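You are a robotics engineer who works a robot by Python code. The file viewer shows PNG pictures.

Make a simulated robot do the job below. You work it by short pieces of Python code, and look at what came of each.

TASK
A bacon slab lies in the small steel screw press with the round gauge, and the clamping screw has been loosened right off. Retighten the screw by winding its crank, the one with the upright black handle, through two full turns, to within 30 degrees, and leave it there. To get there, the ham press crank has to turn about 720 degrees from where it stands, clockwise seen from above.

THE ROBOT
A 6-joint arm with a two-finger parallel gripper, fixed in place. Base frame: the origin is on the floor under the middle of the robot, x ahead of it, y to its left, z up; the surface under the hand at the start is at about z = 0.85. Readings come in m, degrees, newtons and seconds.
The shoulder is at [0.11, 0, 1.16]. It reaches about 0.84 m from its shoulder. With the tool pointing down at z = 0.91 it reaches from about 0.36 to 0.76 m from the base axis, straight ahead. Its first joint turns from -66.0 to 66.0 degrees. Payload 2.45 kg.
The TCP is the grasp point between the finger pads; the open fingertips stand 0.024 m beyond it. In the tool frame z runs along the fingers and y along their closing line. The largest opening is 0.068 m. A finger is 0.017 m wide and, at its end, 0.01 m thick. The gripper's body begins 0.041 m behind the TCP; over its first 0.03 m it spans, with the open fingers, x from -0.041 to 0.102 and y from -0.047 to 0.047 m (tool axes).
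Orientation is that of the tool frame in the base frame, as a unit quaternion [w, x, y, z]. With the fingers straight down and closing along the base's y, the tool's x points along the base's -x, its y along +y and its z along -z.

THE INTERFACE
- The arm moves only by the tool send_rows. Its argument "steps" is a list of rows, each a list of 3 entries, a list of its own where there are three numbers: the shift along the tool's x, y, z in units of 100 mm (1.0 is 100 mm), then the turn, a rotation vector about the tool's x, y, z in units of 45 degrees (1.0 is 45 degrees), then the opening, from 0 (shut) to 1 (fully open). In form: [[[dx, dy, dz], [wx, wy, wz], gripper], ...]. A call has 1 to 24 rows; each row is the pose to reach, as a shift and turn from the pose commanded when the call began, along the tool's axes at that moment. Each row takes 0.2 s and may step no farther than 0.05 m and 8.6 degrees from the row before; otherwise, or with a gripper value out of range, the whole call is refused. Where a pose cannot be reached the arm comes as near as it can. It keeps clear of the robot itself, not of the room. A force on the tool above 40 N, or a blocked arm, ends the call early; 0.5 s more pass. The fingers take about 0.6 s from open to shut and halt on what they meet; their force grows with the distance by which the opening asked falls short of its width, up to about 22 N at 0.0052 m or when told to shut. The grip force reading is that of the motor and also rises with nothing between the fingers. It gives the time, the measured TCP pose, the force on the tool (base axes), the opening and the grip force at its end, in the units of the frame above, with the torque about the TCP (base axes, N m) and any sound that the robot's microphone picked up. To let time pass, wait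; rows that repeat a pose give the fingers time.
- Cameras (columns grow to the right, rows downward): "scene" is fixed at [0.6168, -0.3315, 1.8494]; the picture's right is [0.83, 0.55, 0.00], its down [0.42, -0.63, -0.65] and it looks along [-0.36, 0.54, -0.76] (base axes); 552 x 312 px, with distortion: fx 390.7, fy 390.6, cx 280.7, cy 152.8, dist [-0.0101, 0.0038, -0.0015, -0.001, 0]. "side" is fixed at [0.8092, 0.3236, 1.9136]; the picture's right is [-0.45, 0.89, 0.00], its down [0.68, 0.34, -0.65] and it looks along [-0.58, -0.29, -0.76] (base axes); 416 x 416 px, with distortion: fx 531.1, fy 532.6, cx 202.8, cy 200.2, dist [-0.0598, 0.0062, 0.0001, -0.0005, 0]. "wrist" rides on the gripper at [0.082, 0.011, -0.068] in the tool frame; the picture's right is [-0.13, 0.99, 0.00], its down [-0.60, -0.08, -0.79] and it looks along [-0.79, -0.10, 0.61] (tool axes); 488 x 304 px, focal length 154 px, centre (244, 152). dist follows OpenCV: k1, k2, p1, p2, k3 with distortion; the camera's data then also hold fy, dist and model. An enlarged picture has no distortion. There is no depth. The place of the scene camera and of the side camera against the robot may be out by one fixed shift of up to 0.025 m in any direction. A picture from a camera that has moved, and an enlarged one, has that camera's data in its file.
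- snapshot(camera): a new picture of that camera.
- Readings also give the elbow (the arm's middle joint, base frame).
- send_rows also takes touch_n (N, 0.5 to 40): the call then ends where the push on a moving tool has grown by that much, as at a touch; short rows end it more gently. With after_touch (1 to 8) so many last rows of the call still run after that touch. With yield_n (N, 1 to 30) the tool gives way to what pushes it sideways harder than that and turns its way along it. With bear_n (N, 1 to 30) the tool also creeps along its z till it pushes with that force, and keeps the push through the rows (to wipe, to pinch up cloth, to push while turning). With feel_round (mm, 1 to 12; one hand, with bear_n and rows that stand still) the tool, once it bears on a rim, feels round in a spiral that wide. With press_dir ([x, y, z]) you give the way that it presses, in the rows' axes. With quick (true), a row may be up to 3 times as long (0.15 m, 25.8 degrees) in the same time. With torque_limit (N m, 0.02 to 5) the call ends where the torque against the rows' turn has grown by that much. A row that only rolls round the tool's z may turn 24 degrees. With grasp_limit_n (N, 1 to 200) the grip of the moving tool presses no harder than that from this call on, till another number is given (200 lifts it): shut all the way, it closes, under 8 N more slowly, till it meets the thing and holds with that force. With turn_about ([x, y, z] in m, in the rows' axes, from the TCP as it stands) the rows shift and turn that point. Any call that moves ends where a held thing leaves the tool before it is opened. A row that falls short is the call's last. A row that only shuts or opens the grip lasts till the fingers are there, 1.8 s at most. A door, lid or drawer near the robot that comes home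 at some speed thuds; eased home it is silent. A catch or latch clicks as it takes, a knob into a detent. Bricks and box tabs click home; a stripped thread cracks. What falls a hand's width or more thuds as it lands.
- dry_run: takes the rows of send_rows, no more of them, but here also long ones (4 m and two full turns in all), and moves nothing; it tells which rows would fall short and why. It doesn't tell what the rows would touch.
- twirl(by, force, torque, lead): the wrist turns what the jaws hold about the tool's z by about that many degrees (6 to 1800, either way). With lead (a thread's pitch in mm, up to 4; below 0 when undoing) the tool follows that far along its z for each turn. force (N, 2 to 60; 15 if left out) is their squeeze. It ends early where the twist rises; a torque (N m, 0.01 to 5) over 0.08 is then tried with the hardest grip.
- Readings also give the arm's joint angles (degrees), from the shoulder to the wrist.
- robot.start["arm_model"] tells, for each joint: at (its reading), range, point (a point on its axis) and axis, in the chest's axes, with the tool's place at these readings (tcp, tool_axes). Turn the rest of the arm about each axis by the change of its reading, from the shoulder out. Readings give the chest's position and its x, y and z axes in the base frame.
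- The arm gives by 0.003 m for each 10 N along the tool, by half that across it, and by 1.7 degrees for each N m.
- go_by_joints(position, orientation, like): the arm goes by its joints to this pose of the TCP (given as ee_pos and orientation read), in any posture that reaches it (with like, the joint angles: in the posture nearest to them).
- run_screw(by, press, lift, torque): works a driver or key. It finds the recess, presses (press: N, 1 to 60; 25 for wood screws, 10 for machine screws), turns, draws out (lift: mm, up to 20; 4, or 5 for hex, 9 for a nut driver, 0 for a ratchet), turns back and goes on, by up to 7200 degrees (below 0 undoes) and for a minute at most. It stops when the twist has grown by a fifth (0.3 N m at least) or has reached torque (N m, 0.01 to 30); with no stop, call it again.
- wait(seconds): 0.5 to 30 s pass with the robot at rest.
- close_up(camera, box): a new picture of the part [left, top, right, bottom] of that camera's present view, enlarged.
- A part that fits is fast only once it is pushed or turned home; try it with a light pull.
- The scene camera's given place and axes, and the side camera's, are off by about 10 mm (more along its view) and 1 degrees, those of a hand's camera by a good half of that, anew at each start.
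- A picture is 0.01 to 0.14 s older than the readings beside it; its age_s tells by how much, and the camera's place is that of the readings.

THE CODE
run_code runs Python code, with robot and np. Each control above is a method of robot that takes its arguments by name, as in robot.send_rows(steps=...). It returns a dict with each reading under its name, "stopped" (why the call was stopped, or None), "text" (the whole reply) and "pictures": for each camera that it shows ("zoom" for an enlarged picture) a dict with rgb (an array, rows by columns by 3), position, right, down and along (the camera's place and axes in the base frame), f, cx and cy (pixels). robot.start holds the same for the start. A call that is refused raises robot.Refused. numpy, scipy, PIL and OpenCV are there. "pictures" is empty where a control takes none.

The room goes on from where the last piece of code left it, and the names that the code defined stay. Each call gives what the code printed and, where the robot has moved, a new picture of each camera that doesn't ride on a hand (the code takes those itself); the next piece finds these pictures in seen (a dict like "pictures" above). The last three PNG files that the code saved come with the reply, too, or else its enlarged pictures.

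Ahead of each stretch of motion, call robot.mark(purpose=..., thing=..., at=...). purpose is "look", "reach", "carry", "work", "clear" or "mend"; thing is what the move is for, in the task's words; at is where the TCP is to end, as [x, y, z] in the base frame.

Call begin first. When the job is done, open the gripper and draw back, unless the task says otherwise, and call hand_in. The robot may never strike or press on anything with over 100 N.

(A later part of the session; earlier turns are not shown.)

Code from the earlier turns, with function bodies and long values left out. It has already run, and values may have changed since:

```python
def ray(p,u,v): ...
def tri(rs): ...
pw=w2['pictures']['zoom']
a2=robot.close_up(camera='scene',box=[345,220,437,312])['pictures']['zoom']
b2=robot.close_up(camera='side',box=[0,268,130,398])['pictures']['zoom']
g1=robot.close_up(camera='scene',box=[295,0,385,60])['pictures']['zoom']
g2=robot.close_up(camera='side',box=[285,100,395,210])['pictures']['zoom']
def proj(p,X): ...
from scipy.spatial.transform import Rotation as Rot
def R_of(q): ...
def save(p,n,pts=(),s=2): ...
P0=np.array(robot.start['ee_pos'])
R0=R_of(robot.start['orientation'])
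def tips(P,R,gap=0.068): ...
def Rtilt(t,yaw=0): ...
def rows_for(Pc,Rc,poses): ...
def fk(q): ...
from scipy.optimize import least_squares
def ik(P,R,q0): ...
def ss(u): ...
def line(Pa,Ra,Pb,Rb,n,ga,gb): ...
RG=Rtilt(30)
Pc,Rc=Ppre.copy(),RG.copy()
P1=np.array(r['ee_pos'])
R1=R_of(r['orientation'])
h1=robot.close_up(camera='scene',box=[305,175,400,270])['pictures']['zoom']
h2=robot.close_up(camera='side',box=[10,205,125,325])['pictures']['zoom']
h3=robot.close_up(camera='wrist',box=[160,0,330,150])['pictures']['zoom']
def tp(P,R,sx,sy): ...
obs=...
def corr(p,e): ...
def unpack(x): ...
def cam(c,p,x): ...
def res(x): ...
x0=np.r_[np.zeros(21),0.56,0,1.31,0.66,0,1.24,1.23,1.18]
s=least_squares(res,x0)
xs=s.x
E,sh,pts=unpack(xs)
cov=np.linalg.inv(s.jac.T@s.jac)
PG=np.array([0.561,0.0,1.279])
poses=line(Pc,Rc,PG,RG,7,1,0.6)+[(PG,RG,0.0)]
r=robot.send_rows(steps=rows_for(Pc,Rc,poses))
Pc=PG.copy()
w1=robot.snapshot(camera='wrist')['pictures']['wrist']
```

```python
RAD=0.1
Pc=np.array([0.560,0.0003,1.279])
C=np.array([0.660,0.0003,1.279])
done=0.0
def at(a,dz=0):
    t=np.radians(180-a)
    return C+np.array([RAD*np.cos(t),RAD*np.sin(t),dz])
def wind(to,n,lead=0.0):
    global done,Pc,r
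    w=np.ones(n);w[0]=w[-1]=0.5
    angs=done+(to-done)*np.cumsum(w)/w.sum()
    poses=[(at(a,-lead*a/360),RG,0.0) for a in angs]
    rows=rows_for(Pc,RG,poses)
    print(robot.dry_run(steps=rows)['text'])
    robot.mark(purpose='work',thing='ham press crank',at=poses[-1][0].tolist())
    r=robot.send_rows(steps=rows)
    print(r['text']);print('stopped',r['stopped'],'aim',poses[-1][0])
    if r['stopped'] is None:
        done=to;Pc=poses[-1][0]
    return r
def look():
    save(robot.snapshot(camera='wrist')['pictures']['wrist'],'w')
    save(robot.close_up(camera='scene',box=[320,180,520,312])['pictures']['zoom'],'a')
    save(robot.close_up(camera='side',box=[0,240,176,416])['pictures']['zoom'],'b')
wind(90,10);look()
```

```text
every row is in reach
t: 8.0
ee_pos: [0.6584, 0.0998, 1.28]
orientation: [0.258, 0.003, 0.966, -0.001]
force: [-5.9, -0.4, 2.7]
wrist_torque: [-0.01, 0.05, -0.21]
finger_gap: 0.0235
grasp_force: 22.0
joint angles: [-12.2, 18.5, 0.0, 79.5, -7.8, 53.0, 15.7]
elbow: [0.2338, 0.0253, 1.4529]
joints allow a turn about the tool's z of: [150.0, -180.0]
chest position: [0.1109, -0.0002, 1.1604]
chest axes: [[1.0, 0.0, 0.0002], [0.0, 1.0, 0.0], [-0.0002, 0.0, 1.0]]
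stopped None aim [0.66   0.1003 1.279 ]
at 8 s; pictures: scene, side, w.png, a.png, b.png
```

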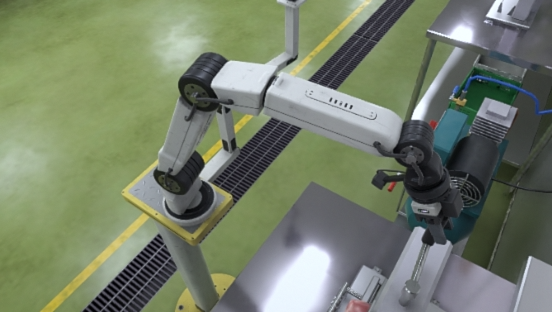

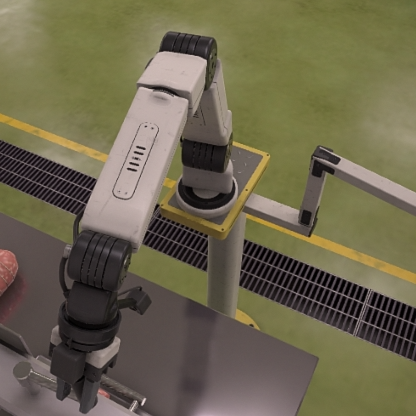

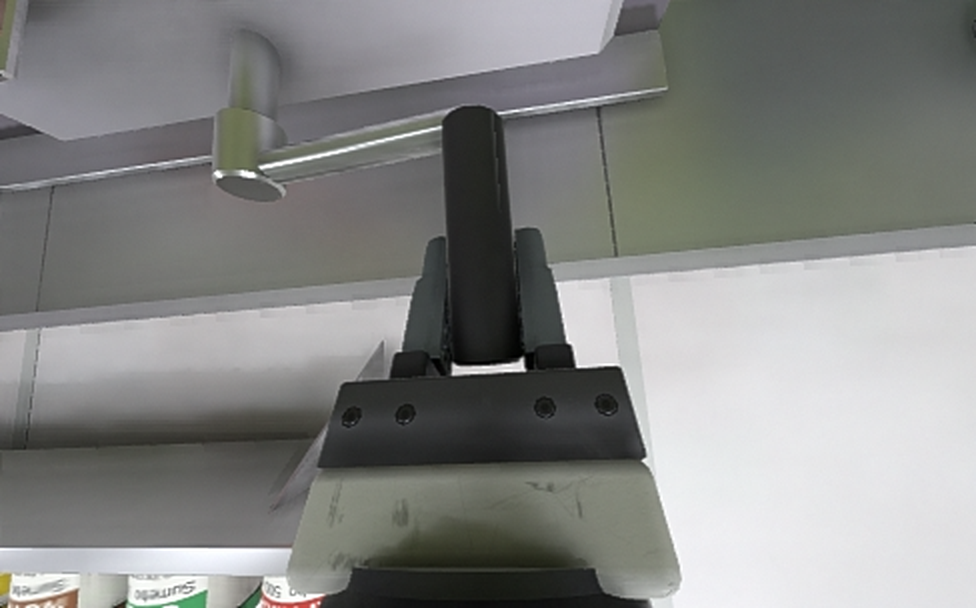

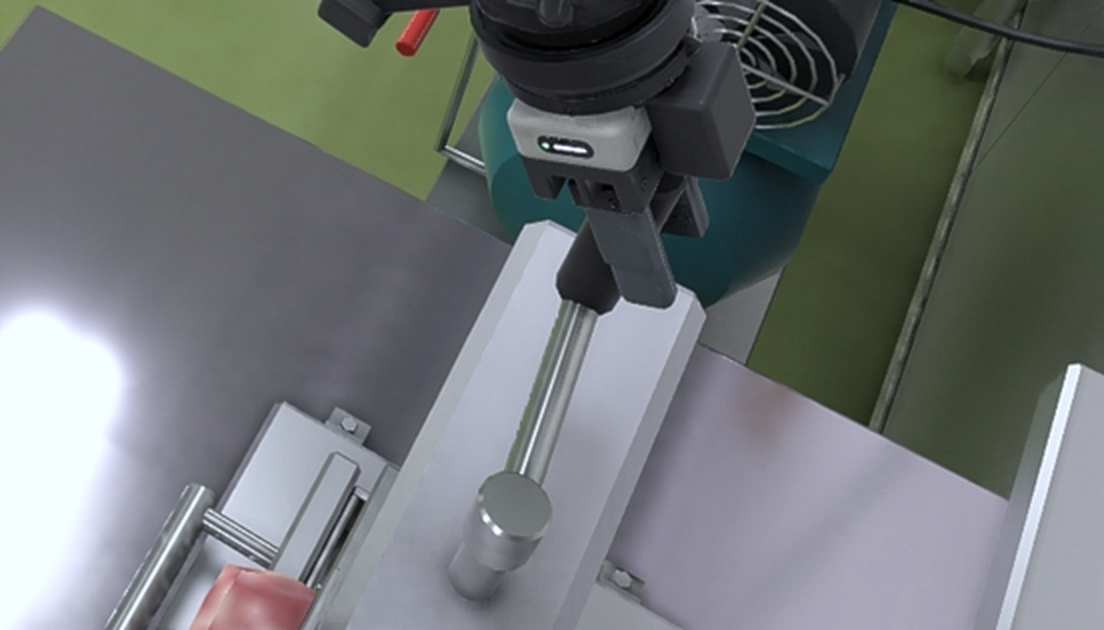

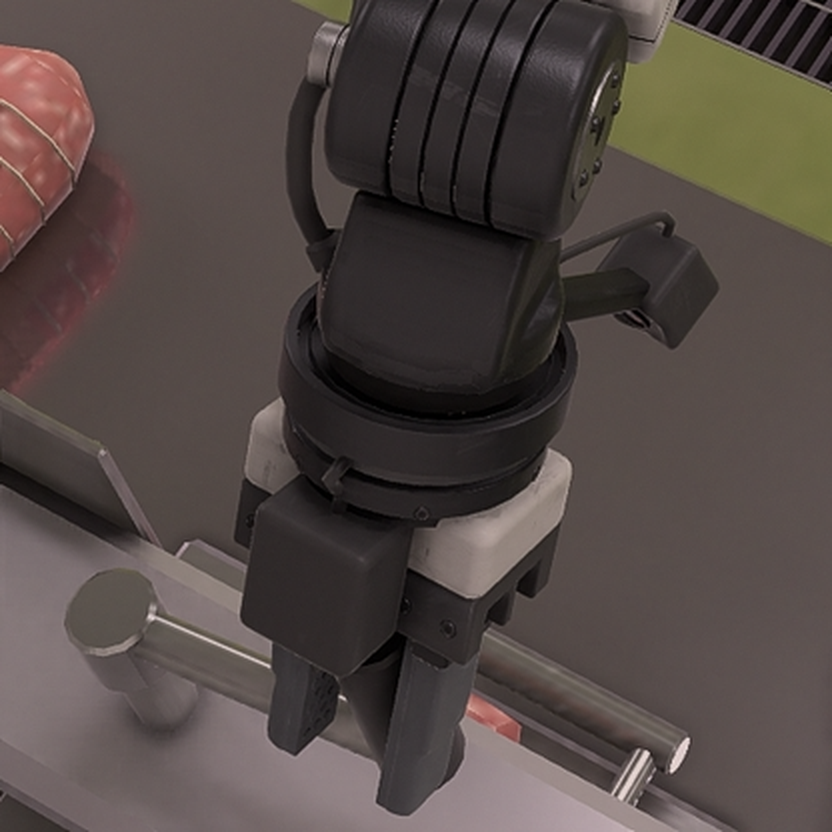

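```python
P2=np.array(r['ee_pos']);R2=R_of(r['orientation'])
def circ(c,rad,n=24): return [np.array(c)+rad*np.array([np.cos(t),np.sin(t),0]) for t in np.linspace(0,2*np.pi,n,endpoint=False)]
def model(a,dz=0):
    t=np.radians(180-a);hx=pts['C'][:2]+0.1*np.array([np.cos(t),np.sin(t)])
    return circ([*hx,1.303+dz],0.012)+circ([*hx,1.2202+dz],0.012)+circ(pts['C']+[0,0,dz],0.014)
k1=cam('s',robot.close_up(camera='scene',box=[370,205,470,312])['pictures']['zoom'],xs)
k2=cam('d',robot.close_up(camera='side',box=[0,306,110,416])['pictures']['zoom'],xs)
k3=cam('w',robot.close_up(camera='wrist',box=[90,10,320,200])['pictures']['zoom'],xs)
for n,p in (('a',k1),('b',k2),('w',k3)): save(p,n,model(84),s=3 if n!='b' else 2)
```

```text
at 8 s; pictures: a.png, b.png, w.png
```

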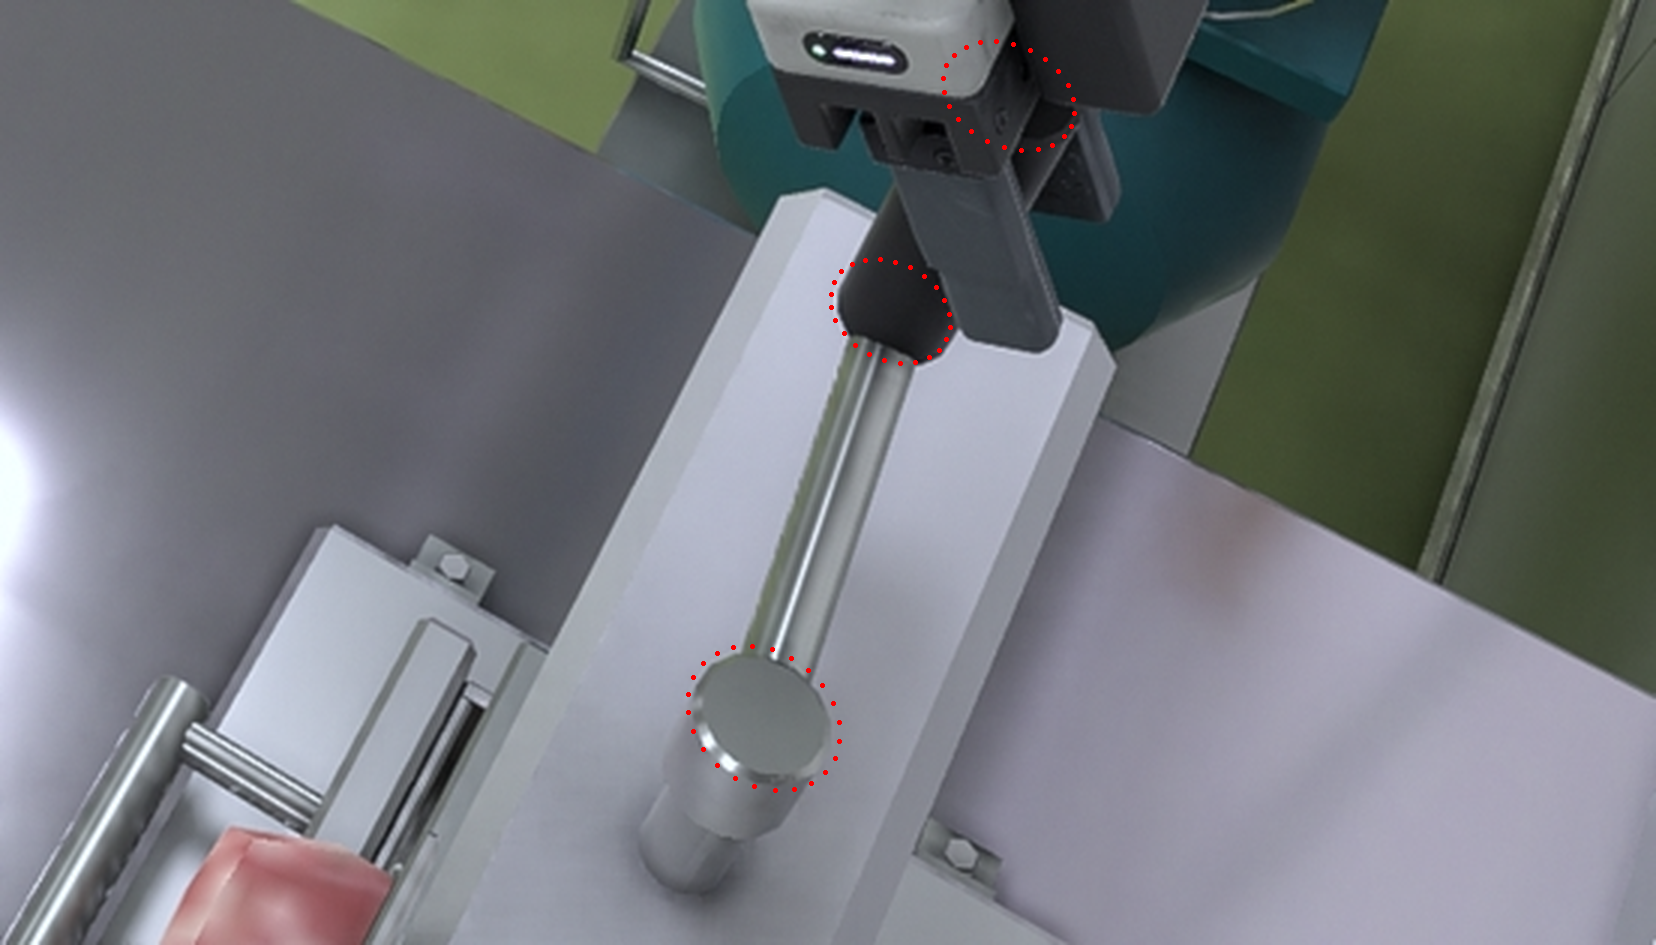

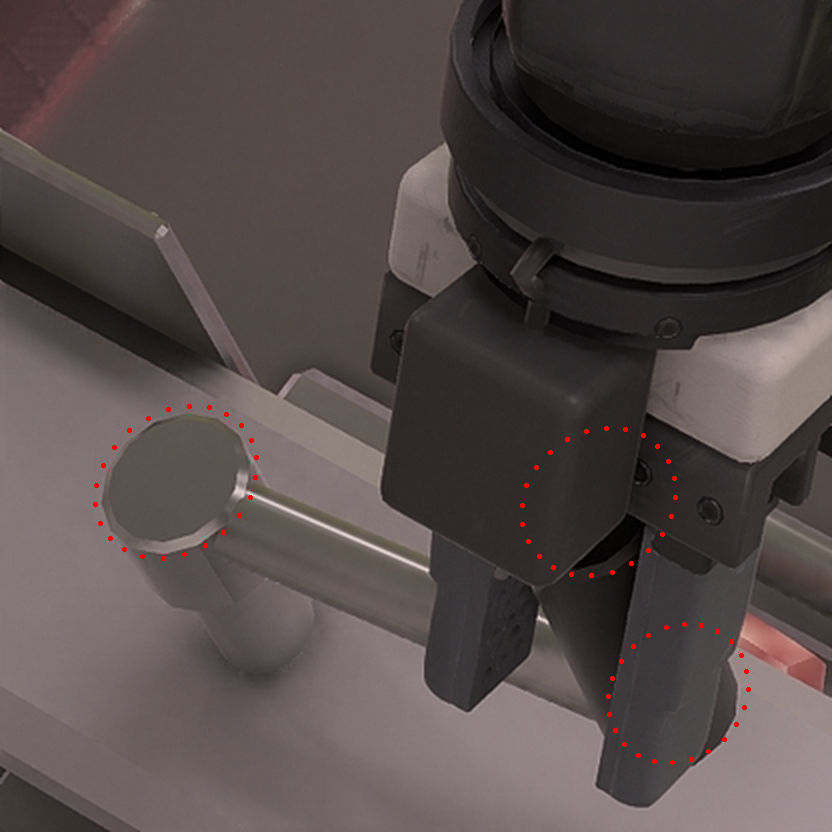

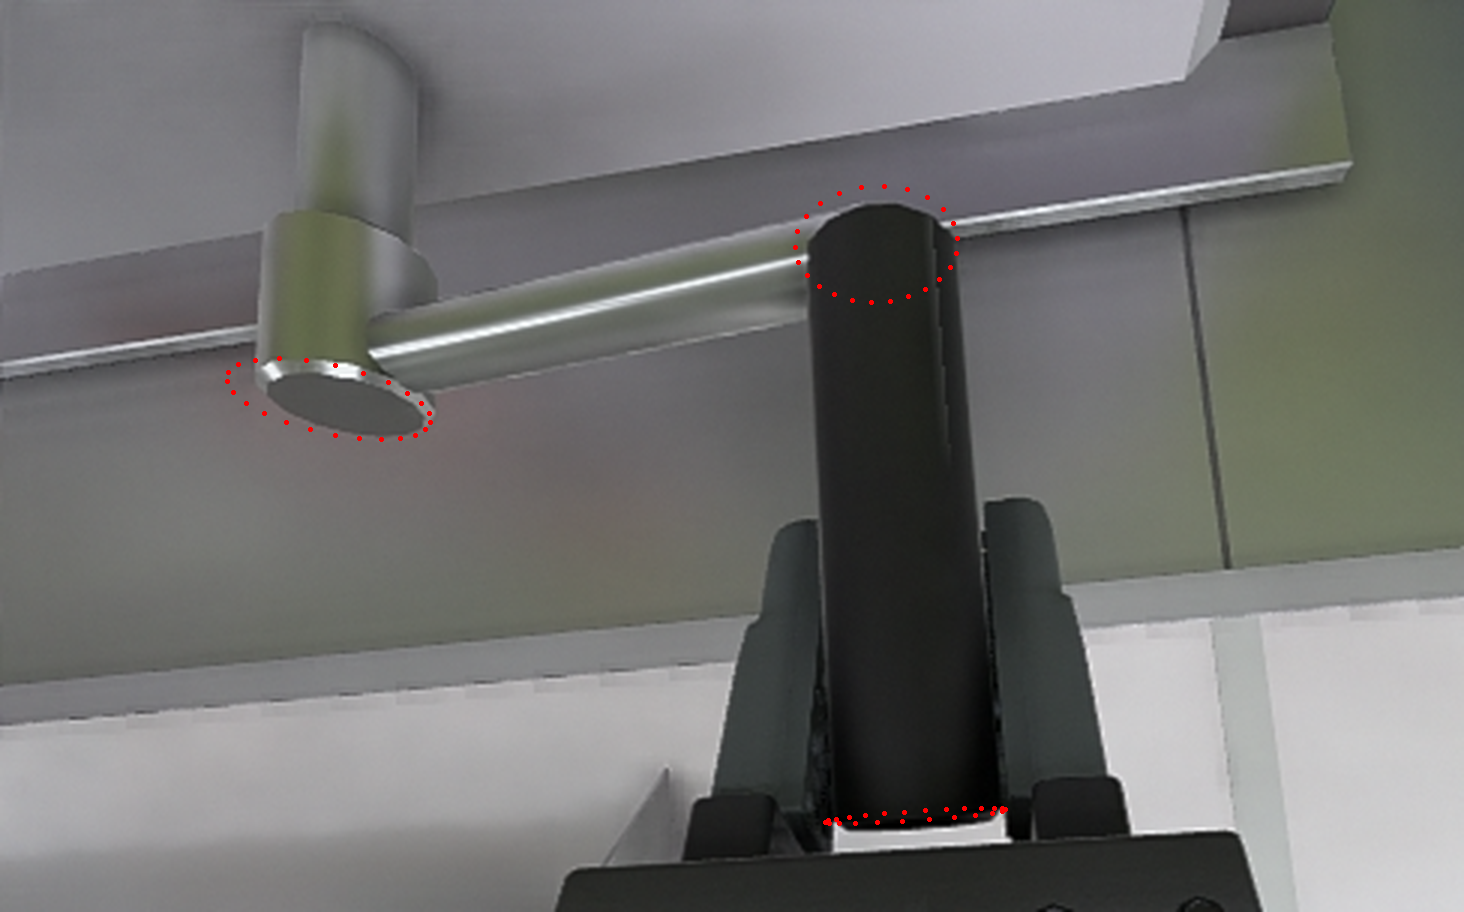

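```python
C=np.array([0.6607,0.0003,1.279])
done=84.7
def at(a,dz=0):
    t=np.radians(a)
    h=-0.0015+0.010*np.cos(t)-0.0079*(1-ss(np.clip((a-84.7)/85,0,1)))
    return C+np.array([-RAD*np.cos(t)-h,RAD*np.sin(t),dz])
print(at(84.7),Pc)
def look(a):
    k1=cam('s',robot.close_up(camera='scene',box=[320,180,520,312])['pictures']['zoom'],xs)
    k2=cam('d',robot.close_up(camera='side',box=[0,240,176,416])['pictures']['zoom'],xs)
    k3=cam('w',robot.snapshot(camera='wrist')['pictures']['wrist'],xs)
    for n,p in (('a',k1),('b',k2),('w',k3)): save(p,n,[X for X in model(a)[::2] if (X-p['position'])@p['along']>0.02])
wind(180,12);look(180)
```

```text
[0.6599 0.0999 1.279 ] [0.66   0.1003 1.279 ]
every row is in reach
t: 10.7
ee_pos: [0.774, 0.0043, 1.2788]
orientation: [0.258, 0.003, 0.966, -0.002]
force: [8.2, 4.9, 0.8]
wrist_torque: [-0.07, 0.11, -0.29]
finger_gap: 0.0237
grasp_force: 22.0
joint angles: [-0.4, 42.7, 0.0, 42.2, -0.5, 65.1, 0.8]
elbow: [0.346, 0.0026, 1.3704]
joints allow a turn about the tool's z of: [170.0, -170.0]
chest position: [0.1113, -0.0, 1.1604]
chest axes: [[1.0, 0.0, -0.0002], [0.0, 1.0, -0.0002], [0.0002, 0.0002, 1.0]]
stopped None aim [0.7722 0.0003 1.279 ]
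at 11 s; pictures: scene, side, a.png, b.png, w.png
```

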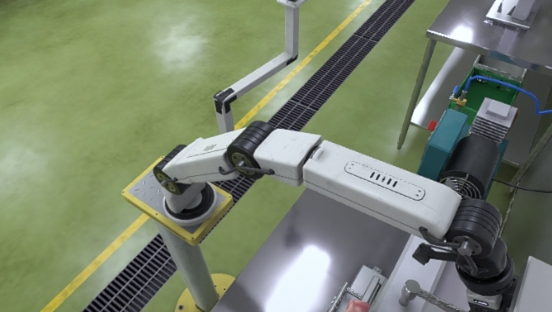

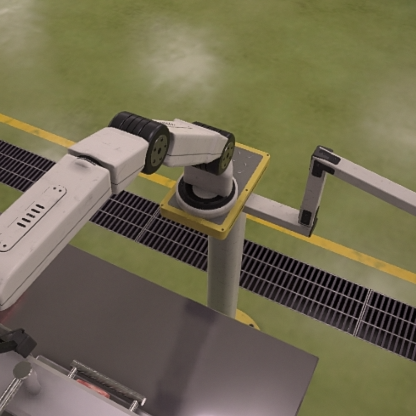

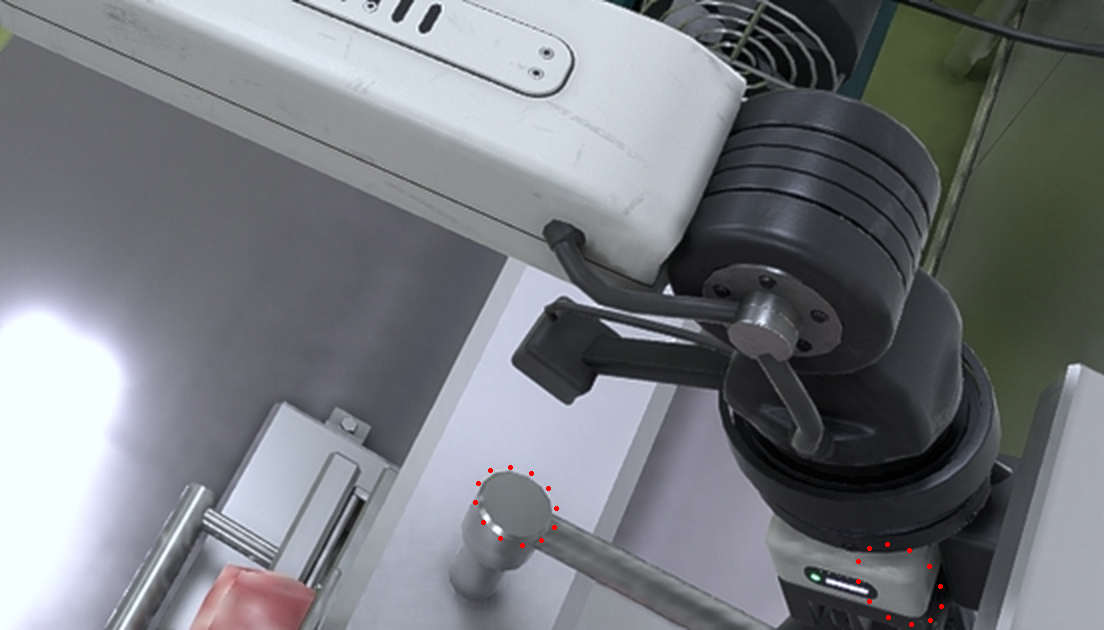

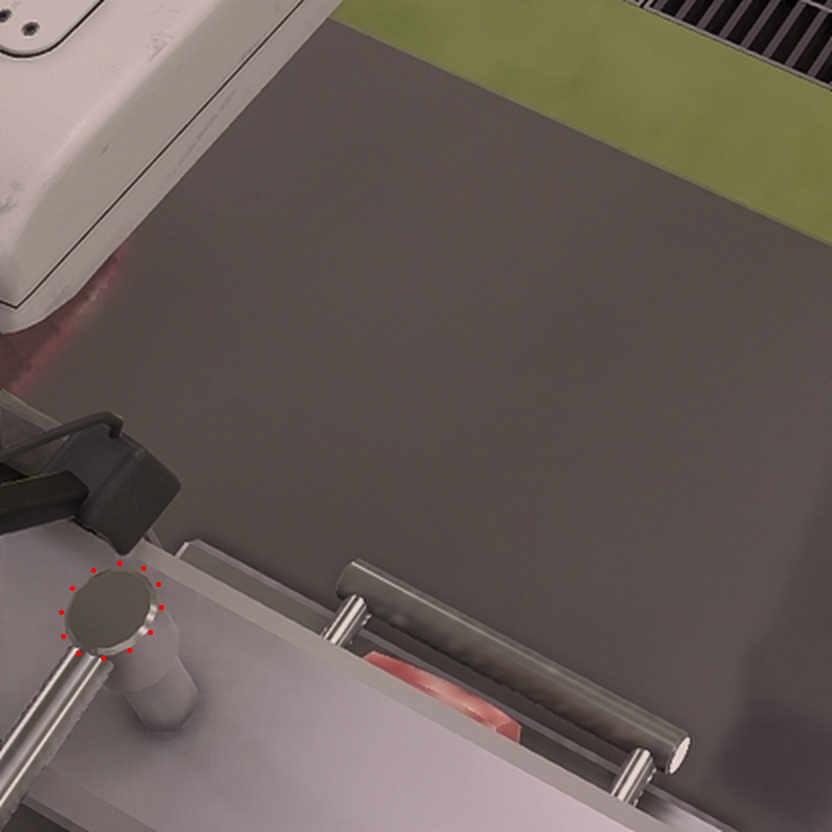

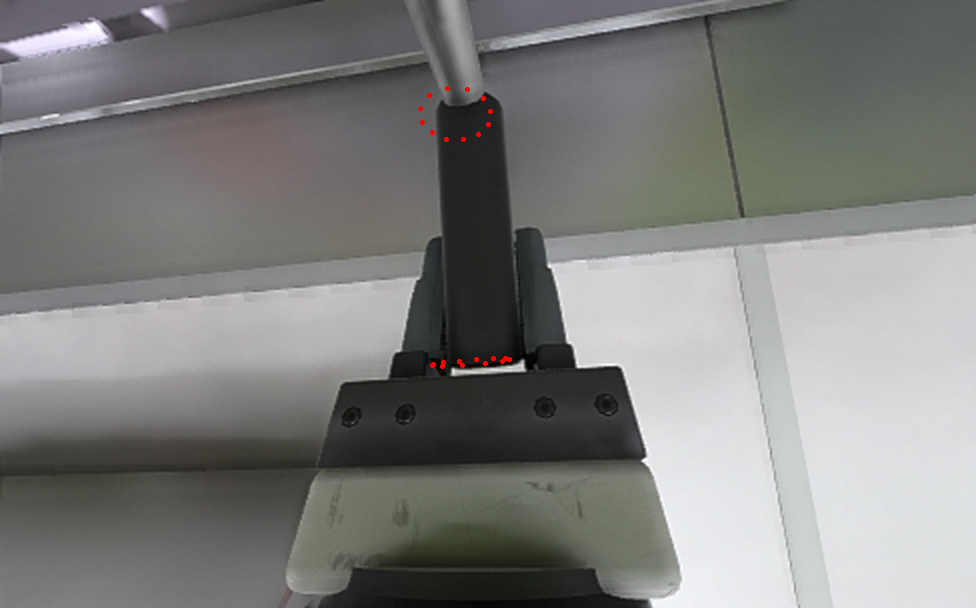

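```python
k1=cam('s',robot.close_up(camera='scene',box=[320,180,520,312])['pictures']['zoom'],xs)
wg=cam('w',w1,xs)
def xz(rays):
    rs=[]
    for o,d in rays:
        o=o*[1,0,1];d=d*[1,0,1];rs.append((o,d/np.linalg.norm(d)))
    return tri(rs)
X,e=xz([ray(k1,1066/2,368/2),ray(wg,100/2,494/2)])
o,d=ray(k1,1066/2,368/2);print(X,o+d*(X[2]-o[2])/d[2])
```

```text
[0.7513 0.     1.4303] [0.7513 0.002  1.4303]
at 11 s; pictures: 038_zoom.png
```

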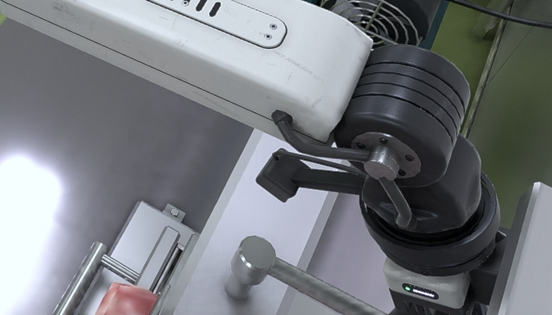

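```python
k=cam('s',robot.close_up(camera='scene',box=[450,225,552,312])['pictures']['zoom'],xs)
P3=np.array(r['ee_pos']);R3=R_of(r['orientation'])
ring=[P3+R3@np.array([0.04*np.cos(t),0.04*np.sin(t),-0.1]) for t in np.linspace(0,6.283,36)]
save(k,'a',ring,s=3)
# shelf's lower front edge from the wrist pictures at the grasp and at the quarter turn
wq=dict(wg);wq['position']=wg['position']+P2-np.array([0.5592,0.0007,1.2789])
wp=dict(wg);wp['position']=wg['position']+P1-np.array([0.5592,0.0007,1.2789])
for rs in ([ray(wg,50,488/2),ray(wq,50,548/2)],[ray(wg,50,488/2),ray(wq,50,548/2),ray(wp,50,403/2)],[ray(wg,50,505/2),ray(wq,50,574/2),ray(wp,50,418/2)]):
    X,e=xz(rs);print(X,np.array(e),R3.T@(X-P3*[1,0,1]),Rtilt(36).T@(X-P3*[1,0,1]))
```

```text
[0.7576 0.     1.4269] [0. 0.] [-0.0596 -0.0005 -0.1365] [-0.0738  0.     -0.1294]
[0.7542 0.     1.4251] [0.0004 0.0002 0.0001] [-0.0558 -0.0005 -0.1366] [-0.07  0.   -0.13]
[0.7574 0.     1.4439] [0.0002 0.0001 0.0001] [-0.0679 -0.0005 -0.1515] [-0.0836  0.     -0.1434]
at 11 s; pictures: a.png
```

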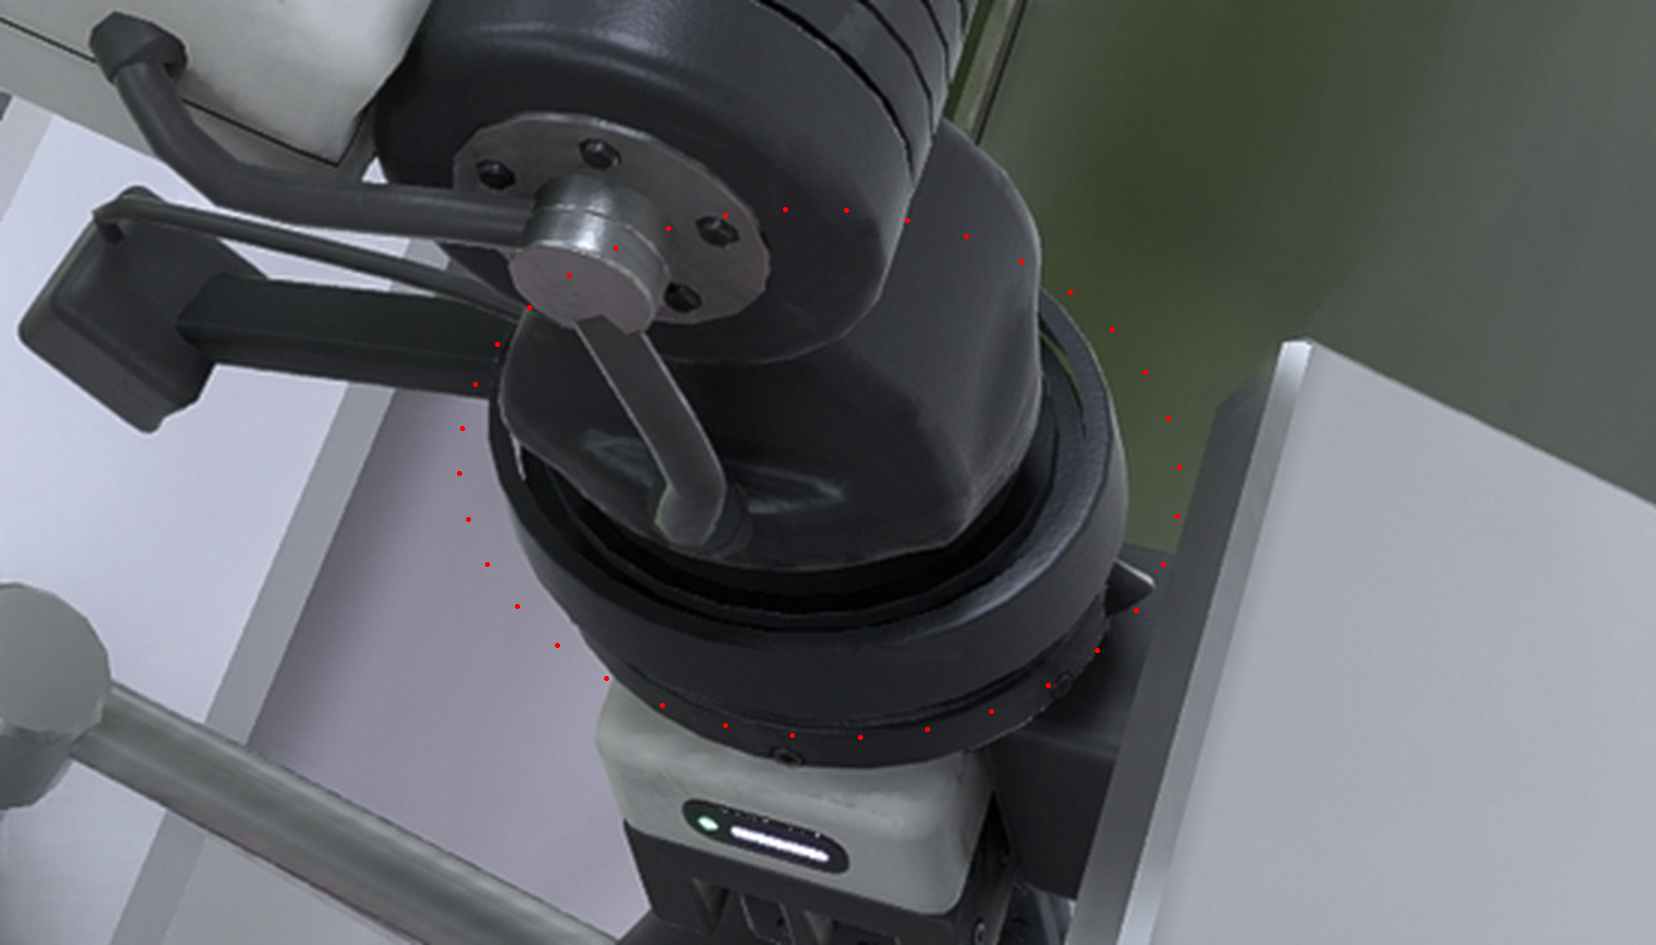

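```python
wind(360,21);look(358)
```

```text
every row is in reach
t: 15.2
ee_pos: [0.5507, -0.0051, 1.279]
orientation: [0.257, 0.008, 0.966, -0.003]
force: [-7.7, -5.7, -0.4]
wrist_torque: [0.08, -0.04, -0.38]
finger_gap: 0.0234
grasp_force: 22.3
joint angles: [0.4, -3.1, 0.0, 105.6, -0.4, 47.7, 0.6]
elbow: [0.1173, -0.003, 1.477]
joints allow a turn about the tool's z of: [170.0, -170.0]
chest position: [0.1109, -0.0004, 1.1604]
chest axes: [[1.0, 0.0, 0.0002], [0.0, 1.0, 0.0002], [-0.0002, -0.0002, 1.0]]
stopped None aim [0.5522 0.0003 1.279 ]
at 15 s; pictures: scene, side, a.png, b.png, w.png
```

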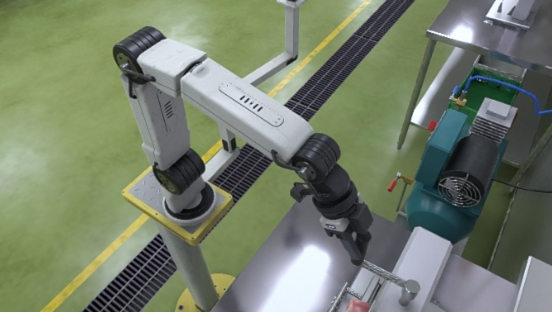

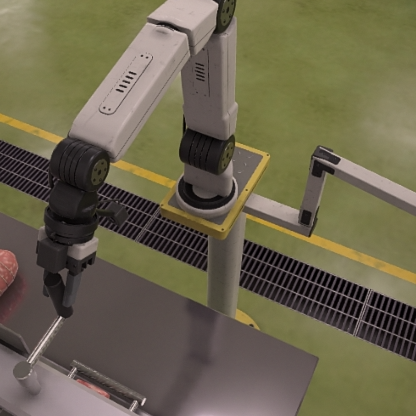

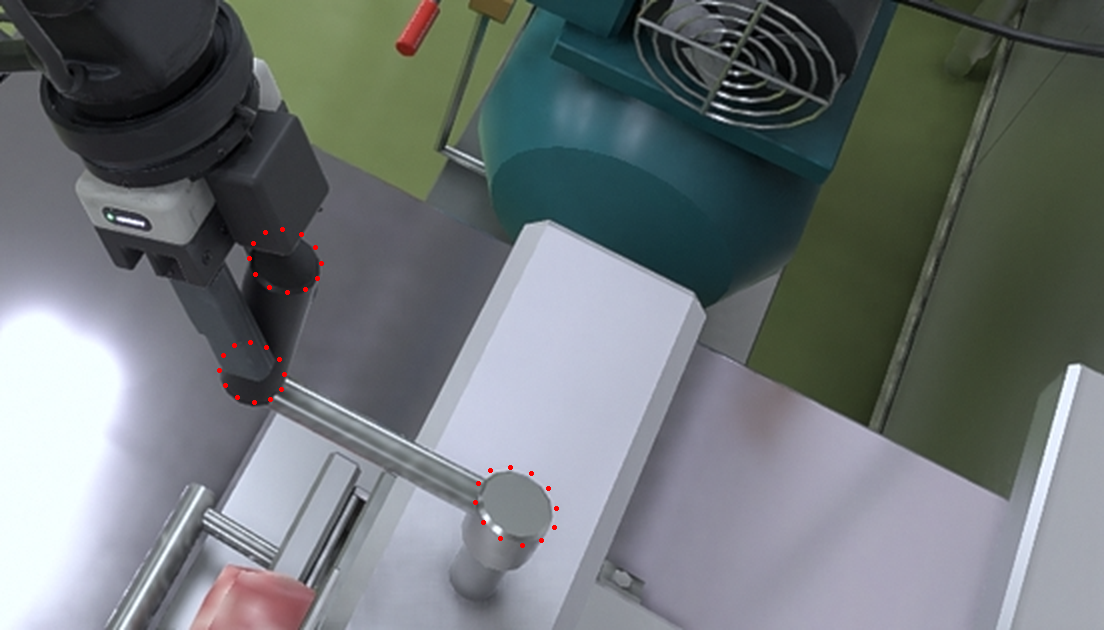

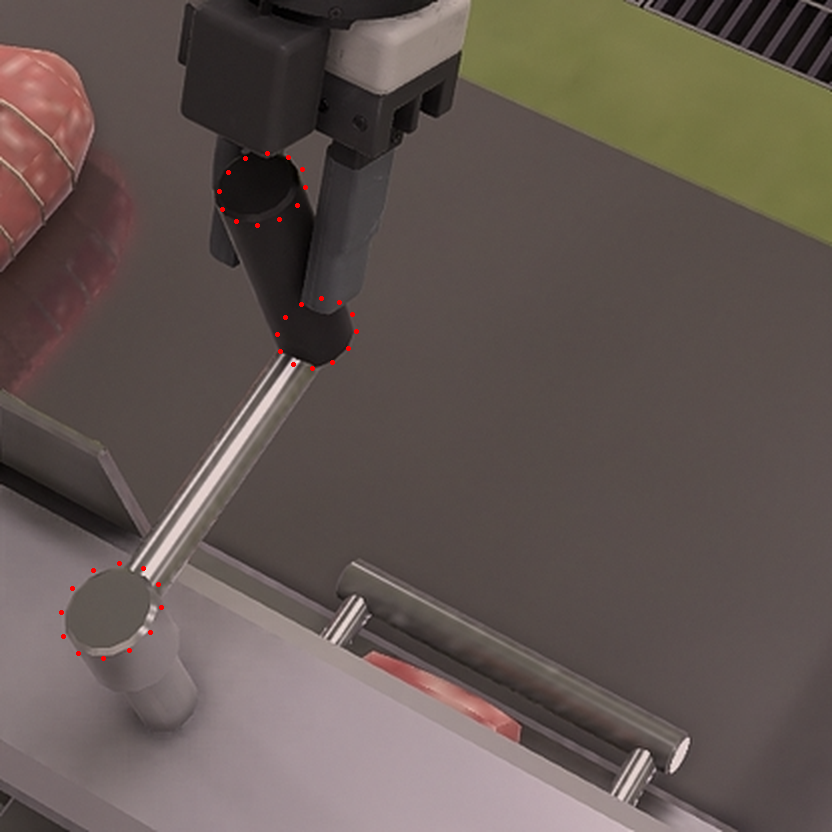

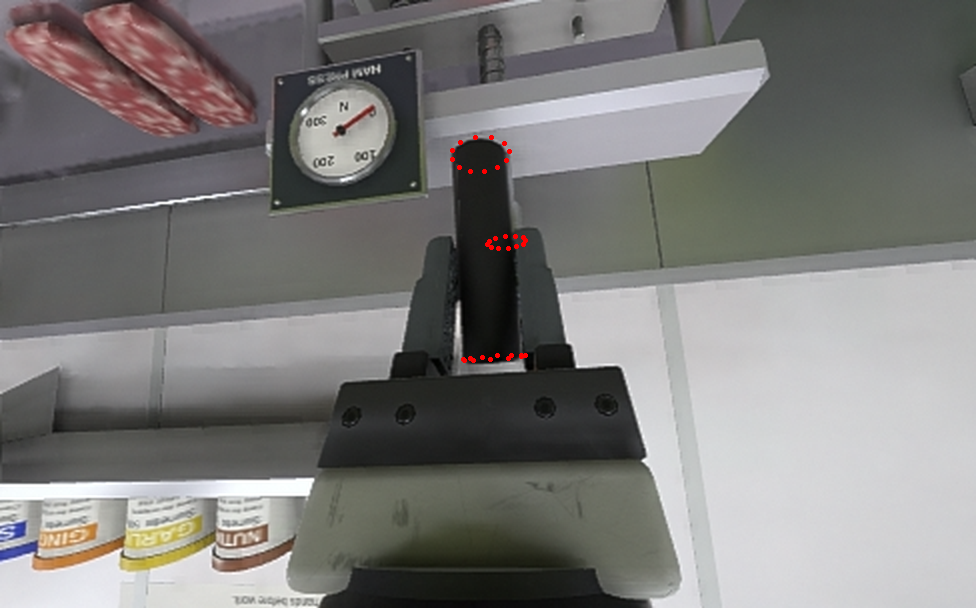

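```python
wind(540,21);look(537.5)
```

```text
every row is in reach
t: 19.8
ee_pos: [0.7747, 0.0024, 1.2794]
orientation: [0.259, 0.004, 0.966, -0.001]
force: [1.5, 6.4, -0.5]
wrist_torque: [0.0, 0.04, -0.28]
finger_gap: 0.0239
grasp_force: 22.1
joint angles: [-0.2, 43.0, 0.0, 41.8, -0.4, 65.3, 0.7]
elbow: [0.3477, 0.0008, 1.3745]
joints allow a turn about the tool's z of: [170.0, -170.0]
chest position: [0.1112, -0.0, 1.1604]
chest axes: [[1.0, 0.0, -0.0001], [0.0, 1.0, -0.0002], [0.0001, 0.0002, 1.0]]
stopped None aim [0.7722 0.0003 1.279 ]
at 20 s; pictures: scene, side, a.png, b.png, w.png
```

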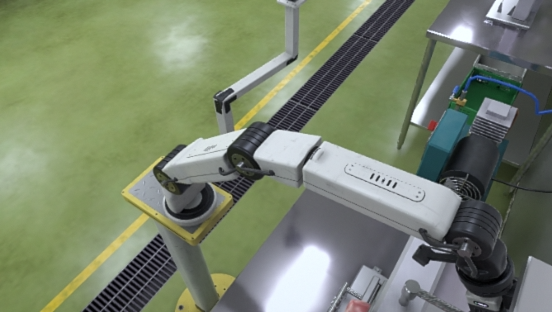

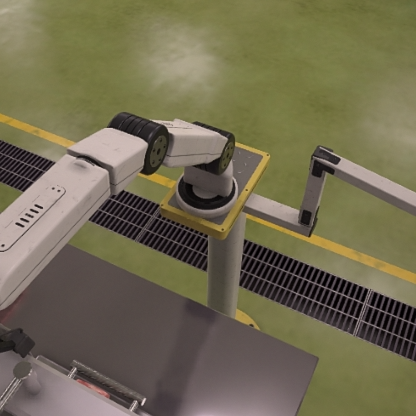

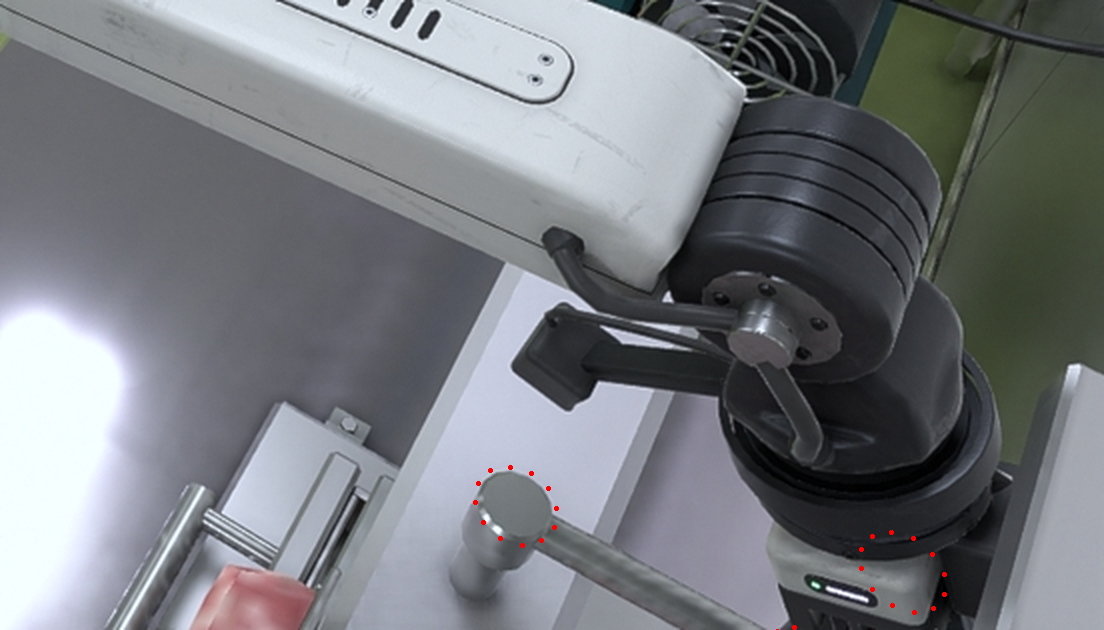

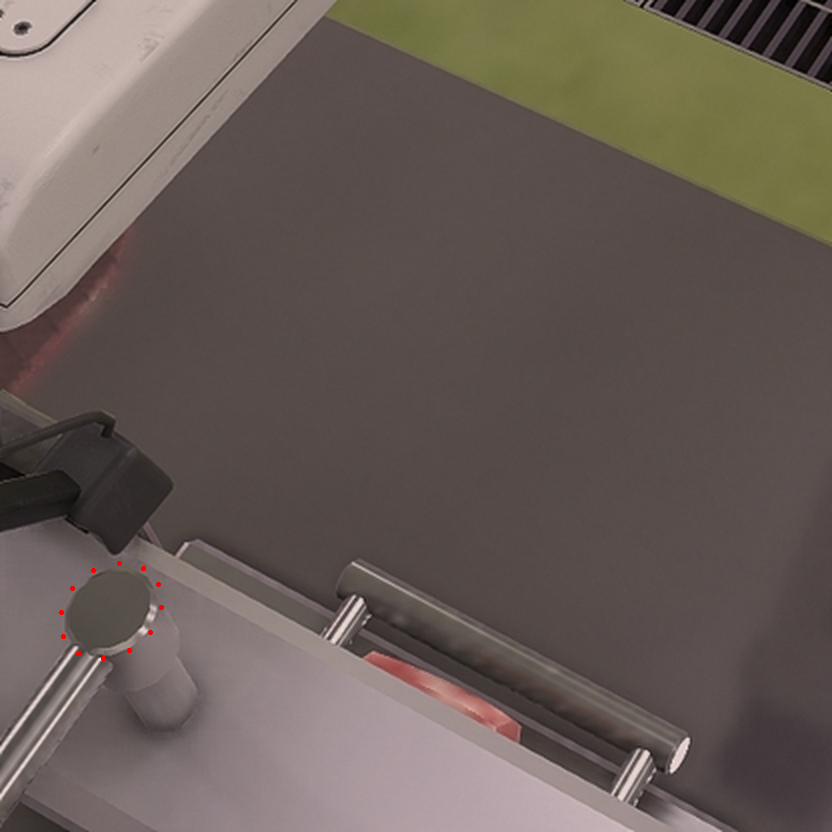

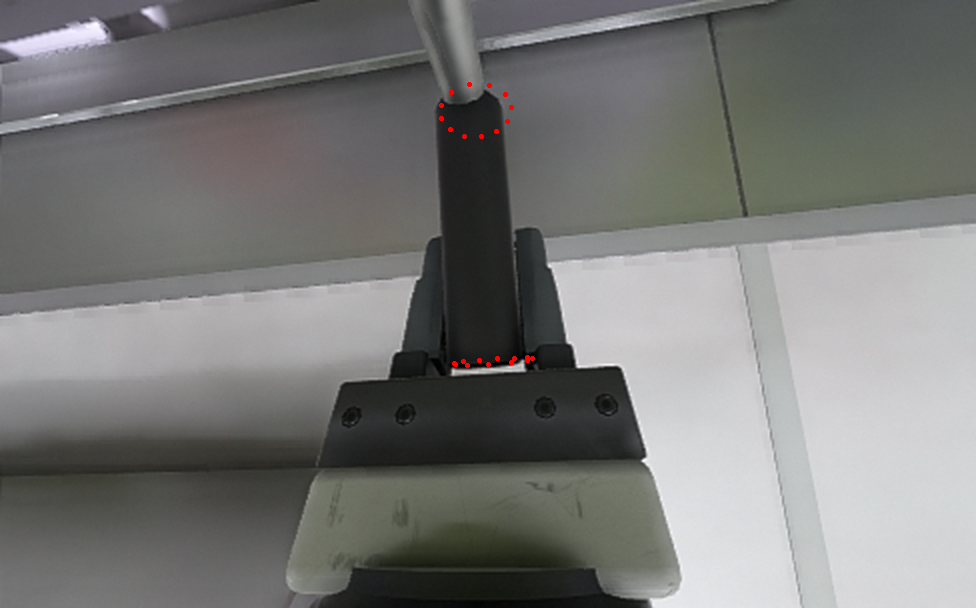

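```python
wind(723,21);look(720)
```

```text
every row is in reach
t: 24.4
ee_pos: [0.5516, 0.0012, 1.2777]
orientation: [0.258, 0.006, 0.966, -0.001]
force: [-3.2, -7.3, 0.6]
wrist_torque: [0.09, -0.04, -0.26]
finger_gap: 0.0238
grasp_force: 21.8
joint angles: [-0.7, -2.9, 0.0, 105.4, -0.9, 47.6, 1.7]
elbow: [0.1209, 0.0015, 1.4776]
joints allow a turn about the tool's z of: [170.0, -170.0]
chest position: [0.111, -0.0004, 1.1604]
chest axes: [[1.0, 0.0, 0.0001], [0.0, 1.0, 0.0002], [-0.0001, -0.0002, 1.0]]
stopped None aim [0.5524 0.0055 1.279 ]
at 24 s; pictures: scene, side, a.png, b.png, w.png
```

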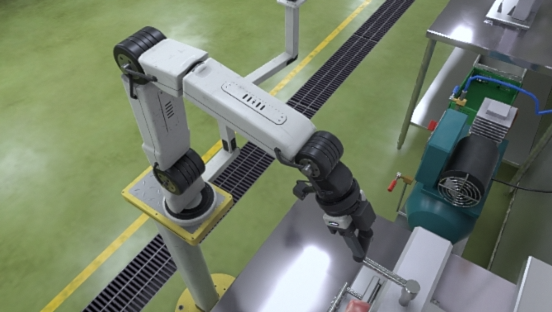

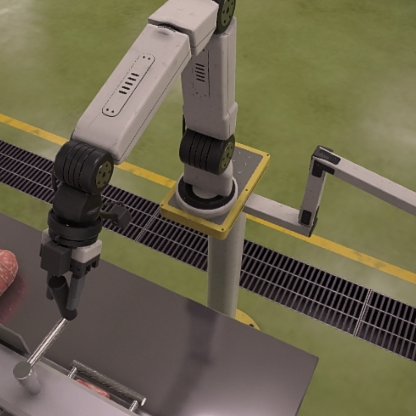

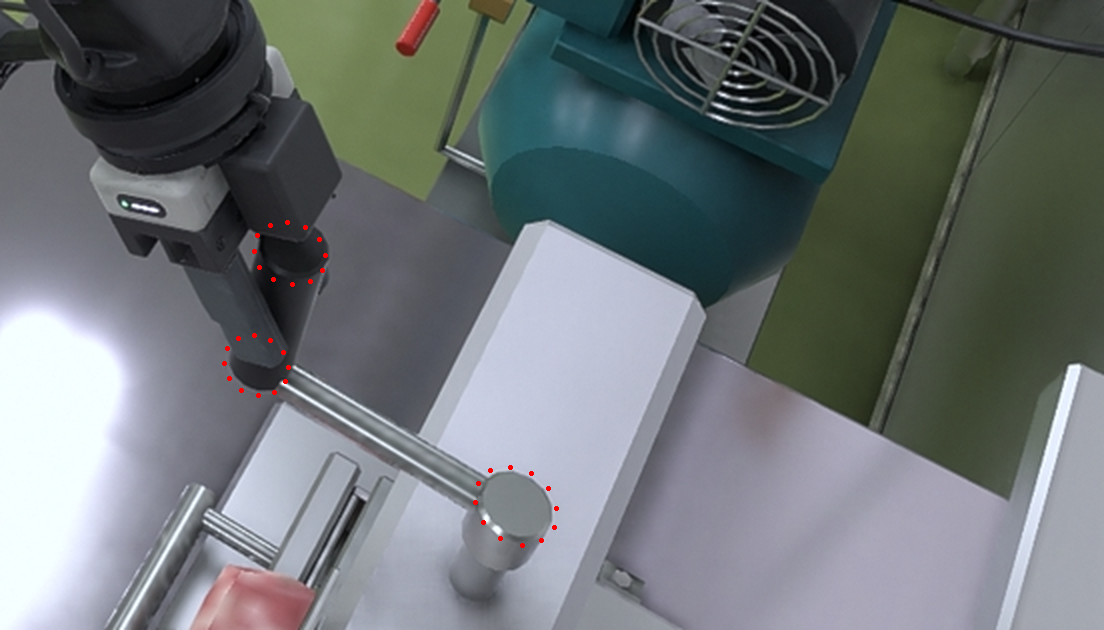

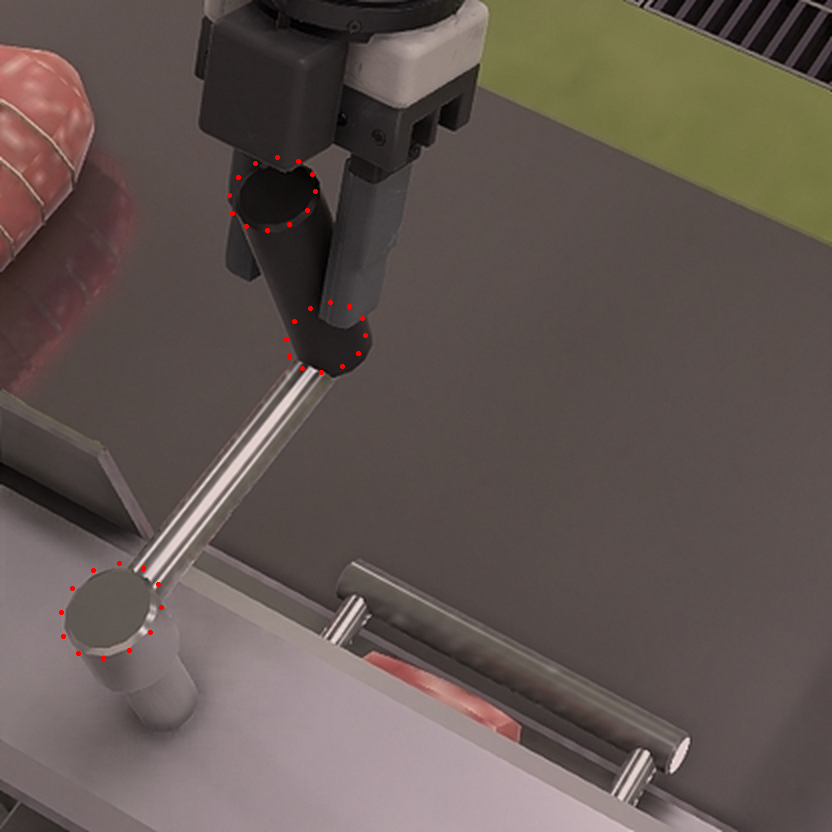

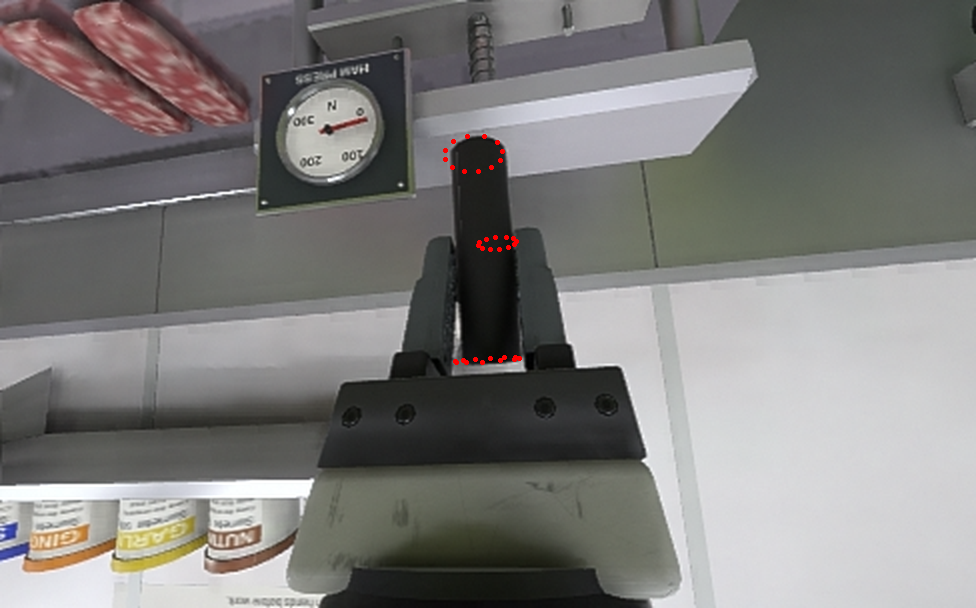

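```python
Pend=Pc+np.array([-0.07,0,0.11])
poses=[(Pc,RG,0.7)]+line(Pc,RG,Pend,RG,7,0.8,1)
robot.mark(purpose='clear',thing='ham press crank handle',at=Pend.tolist())
r=robot.send_rows(steps=rows_for(Pc,RG,poses))
print(r['text']);Pc=Pend
look(720)
```

```text
t: 27.2
ee_pos: [0.4816, 0.005, 1.3887]
orientation: [0.259, 0.0, 0.966, 0.0]
force: [-0.1, 0.0, 0.1]
wrist_torque: [0.01, 0.04, -0.03]
finger_gap: 0.0678
grasp_force: 0.0
joint angles: [-1.0, -15.0, 0.0, 98.3, -0.6, 66.7, 1.1]
elbow: [0.0589, 0.0001, 1.4727]
joints allow a turn about the tool's z of: [170.0, -170.0]
chest position: [0.1111, -0.0002, 1.1604]
chest axes: [[1.0, 0.0, 0.0], [0.0, 1.0, 0.0], [0.0, 0.0, 1.0]]
at 27 s; pictures: scene, side, a.png, b.png, w.png
```

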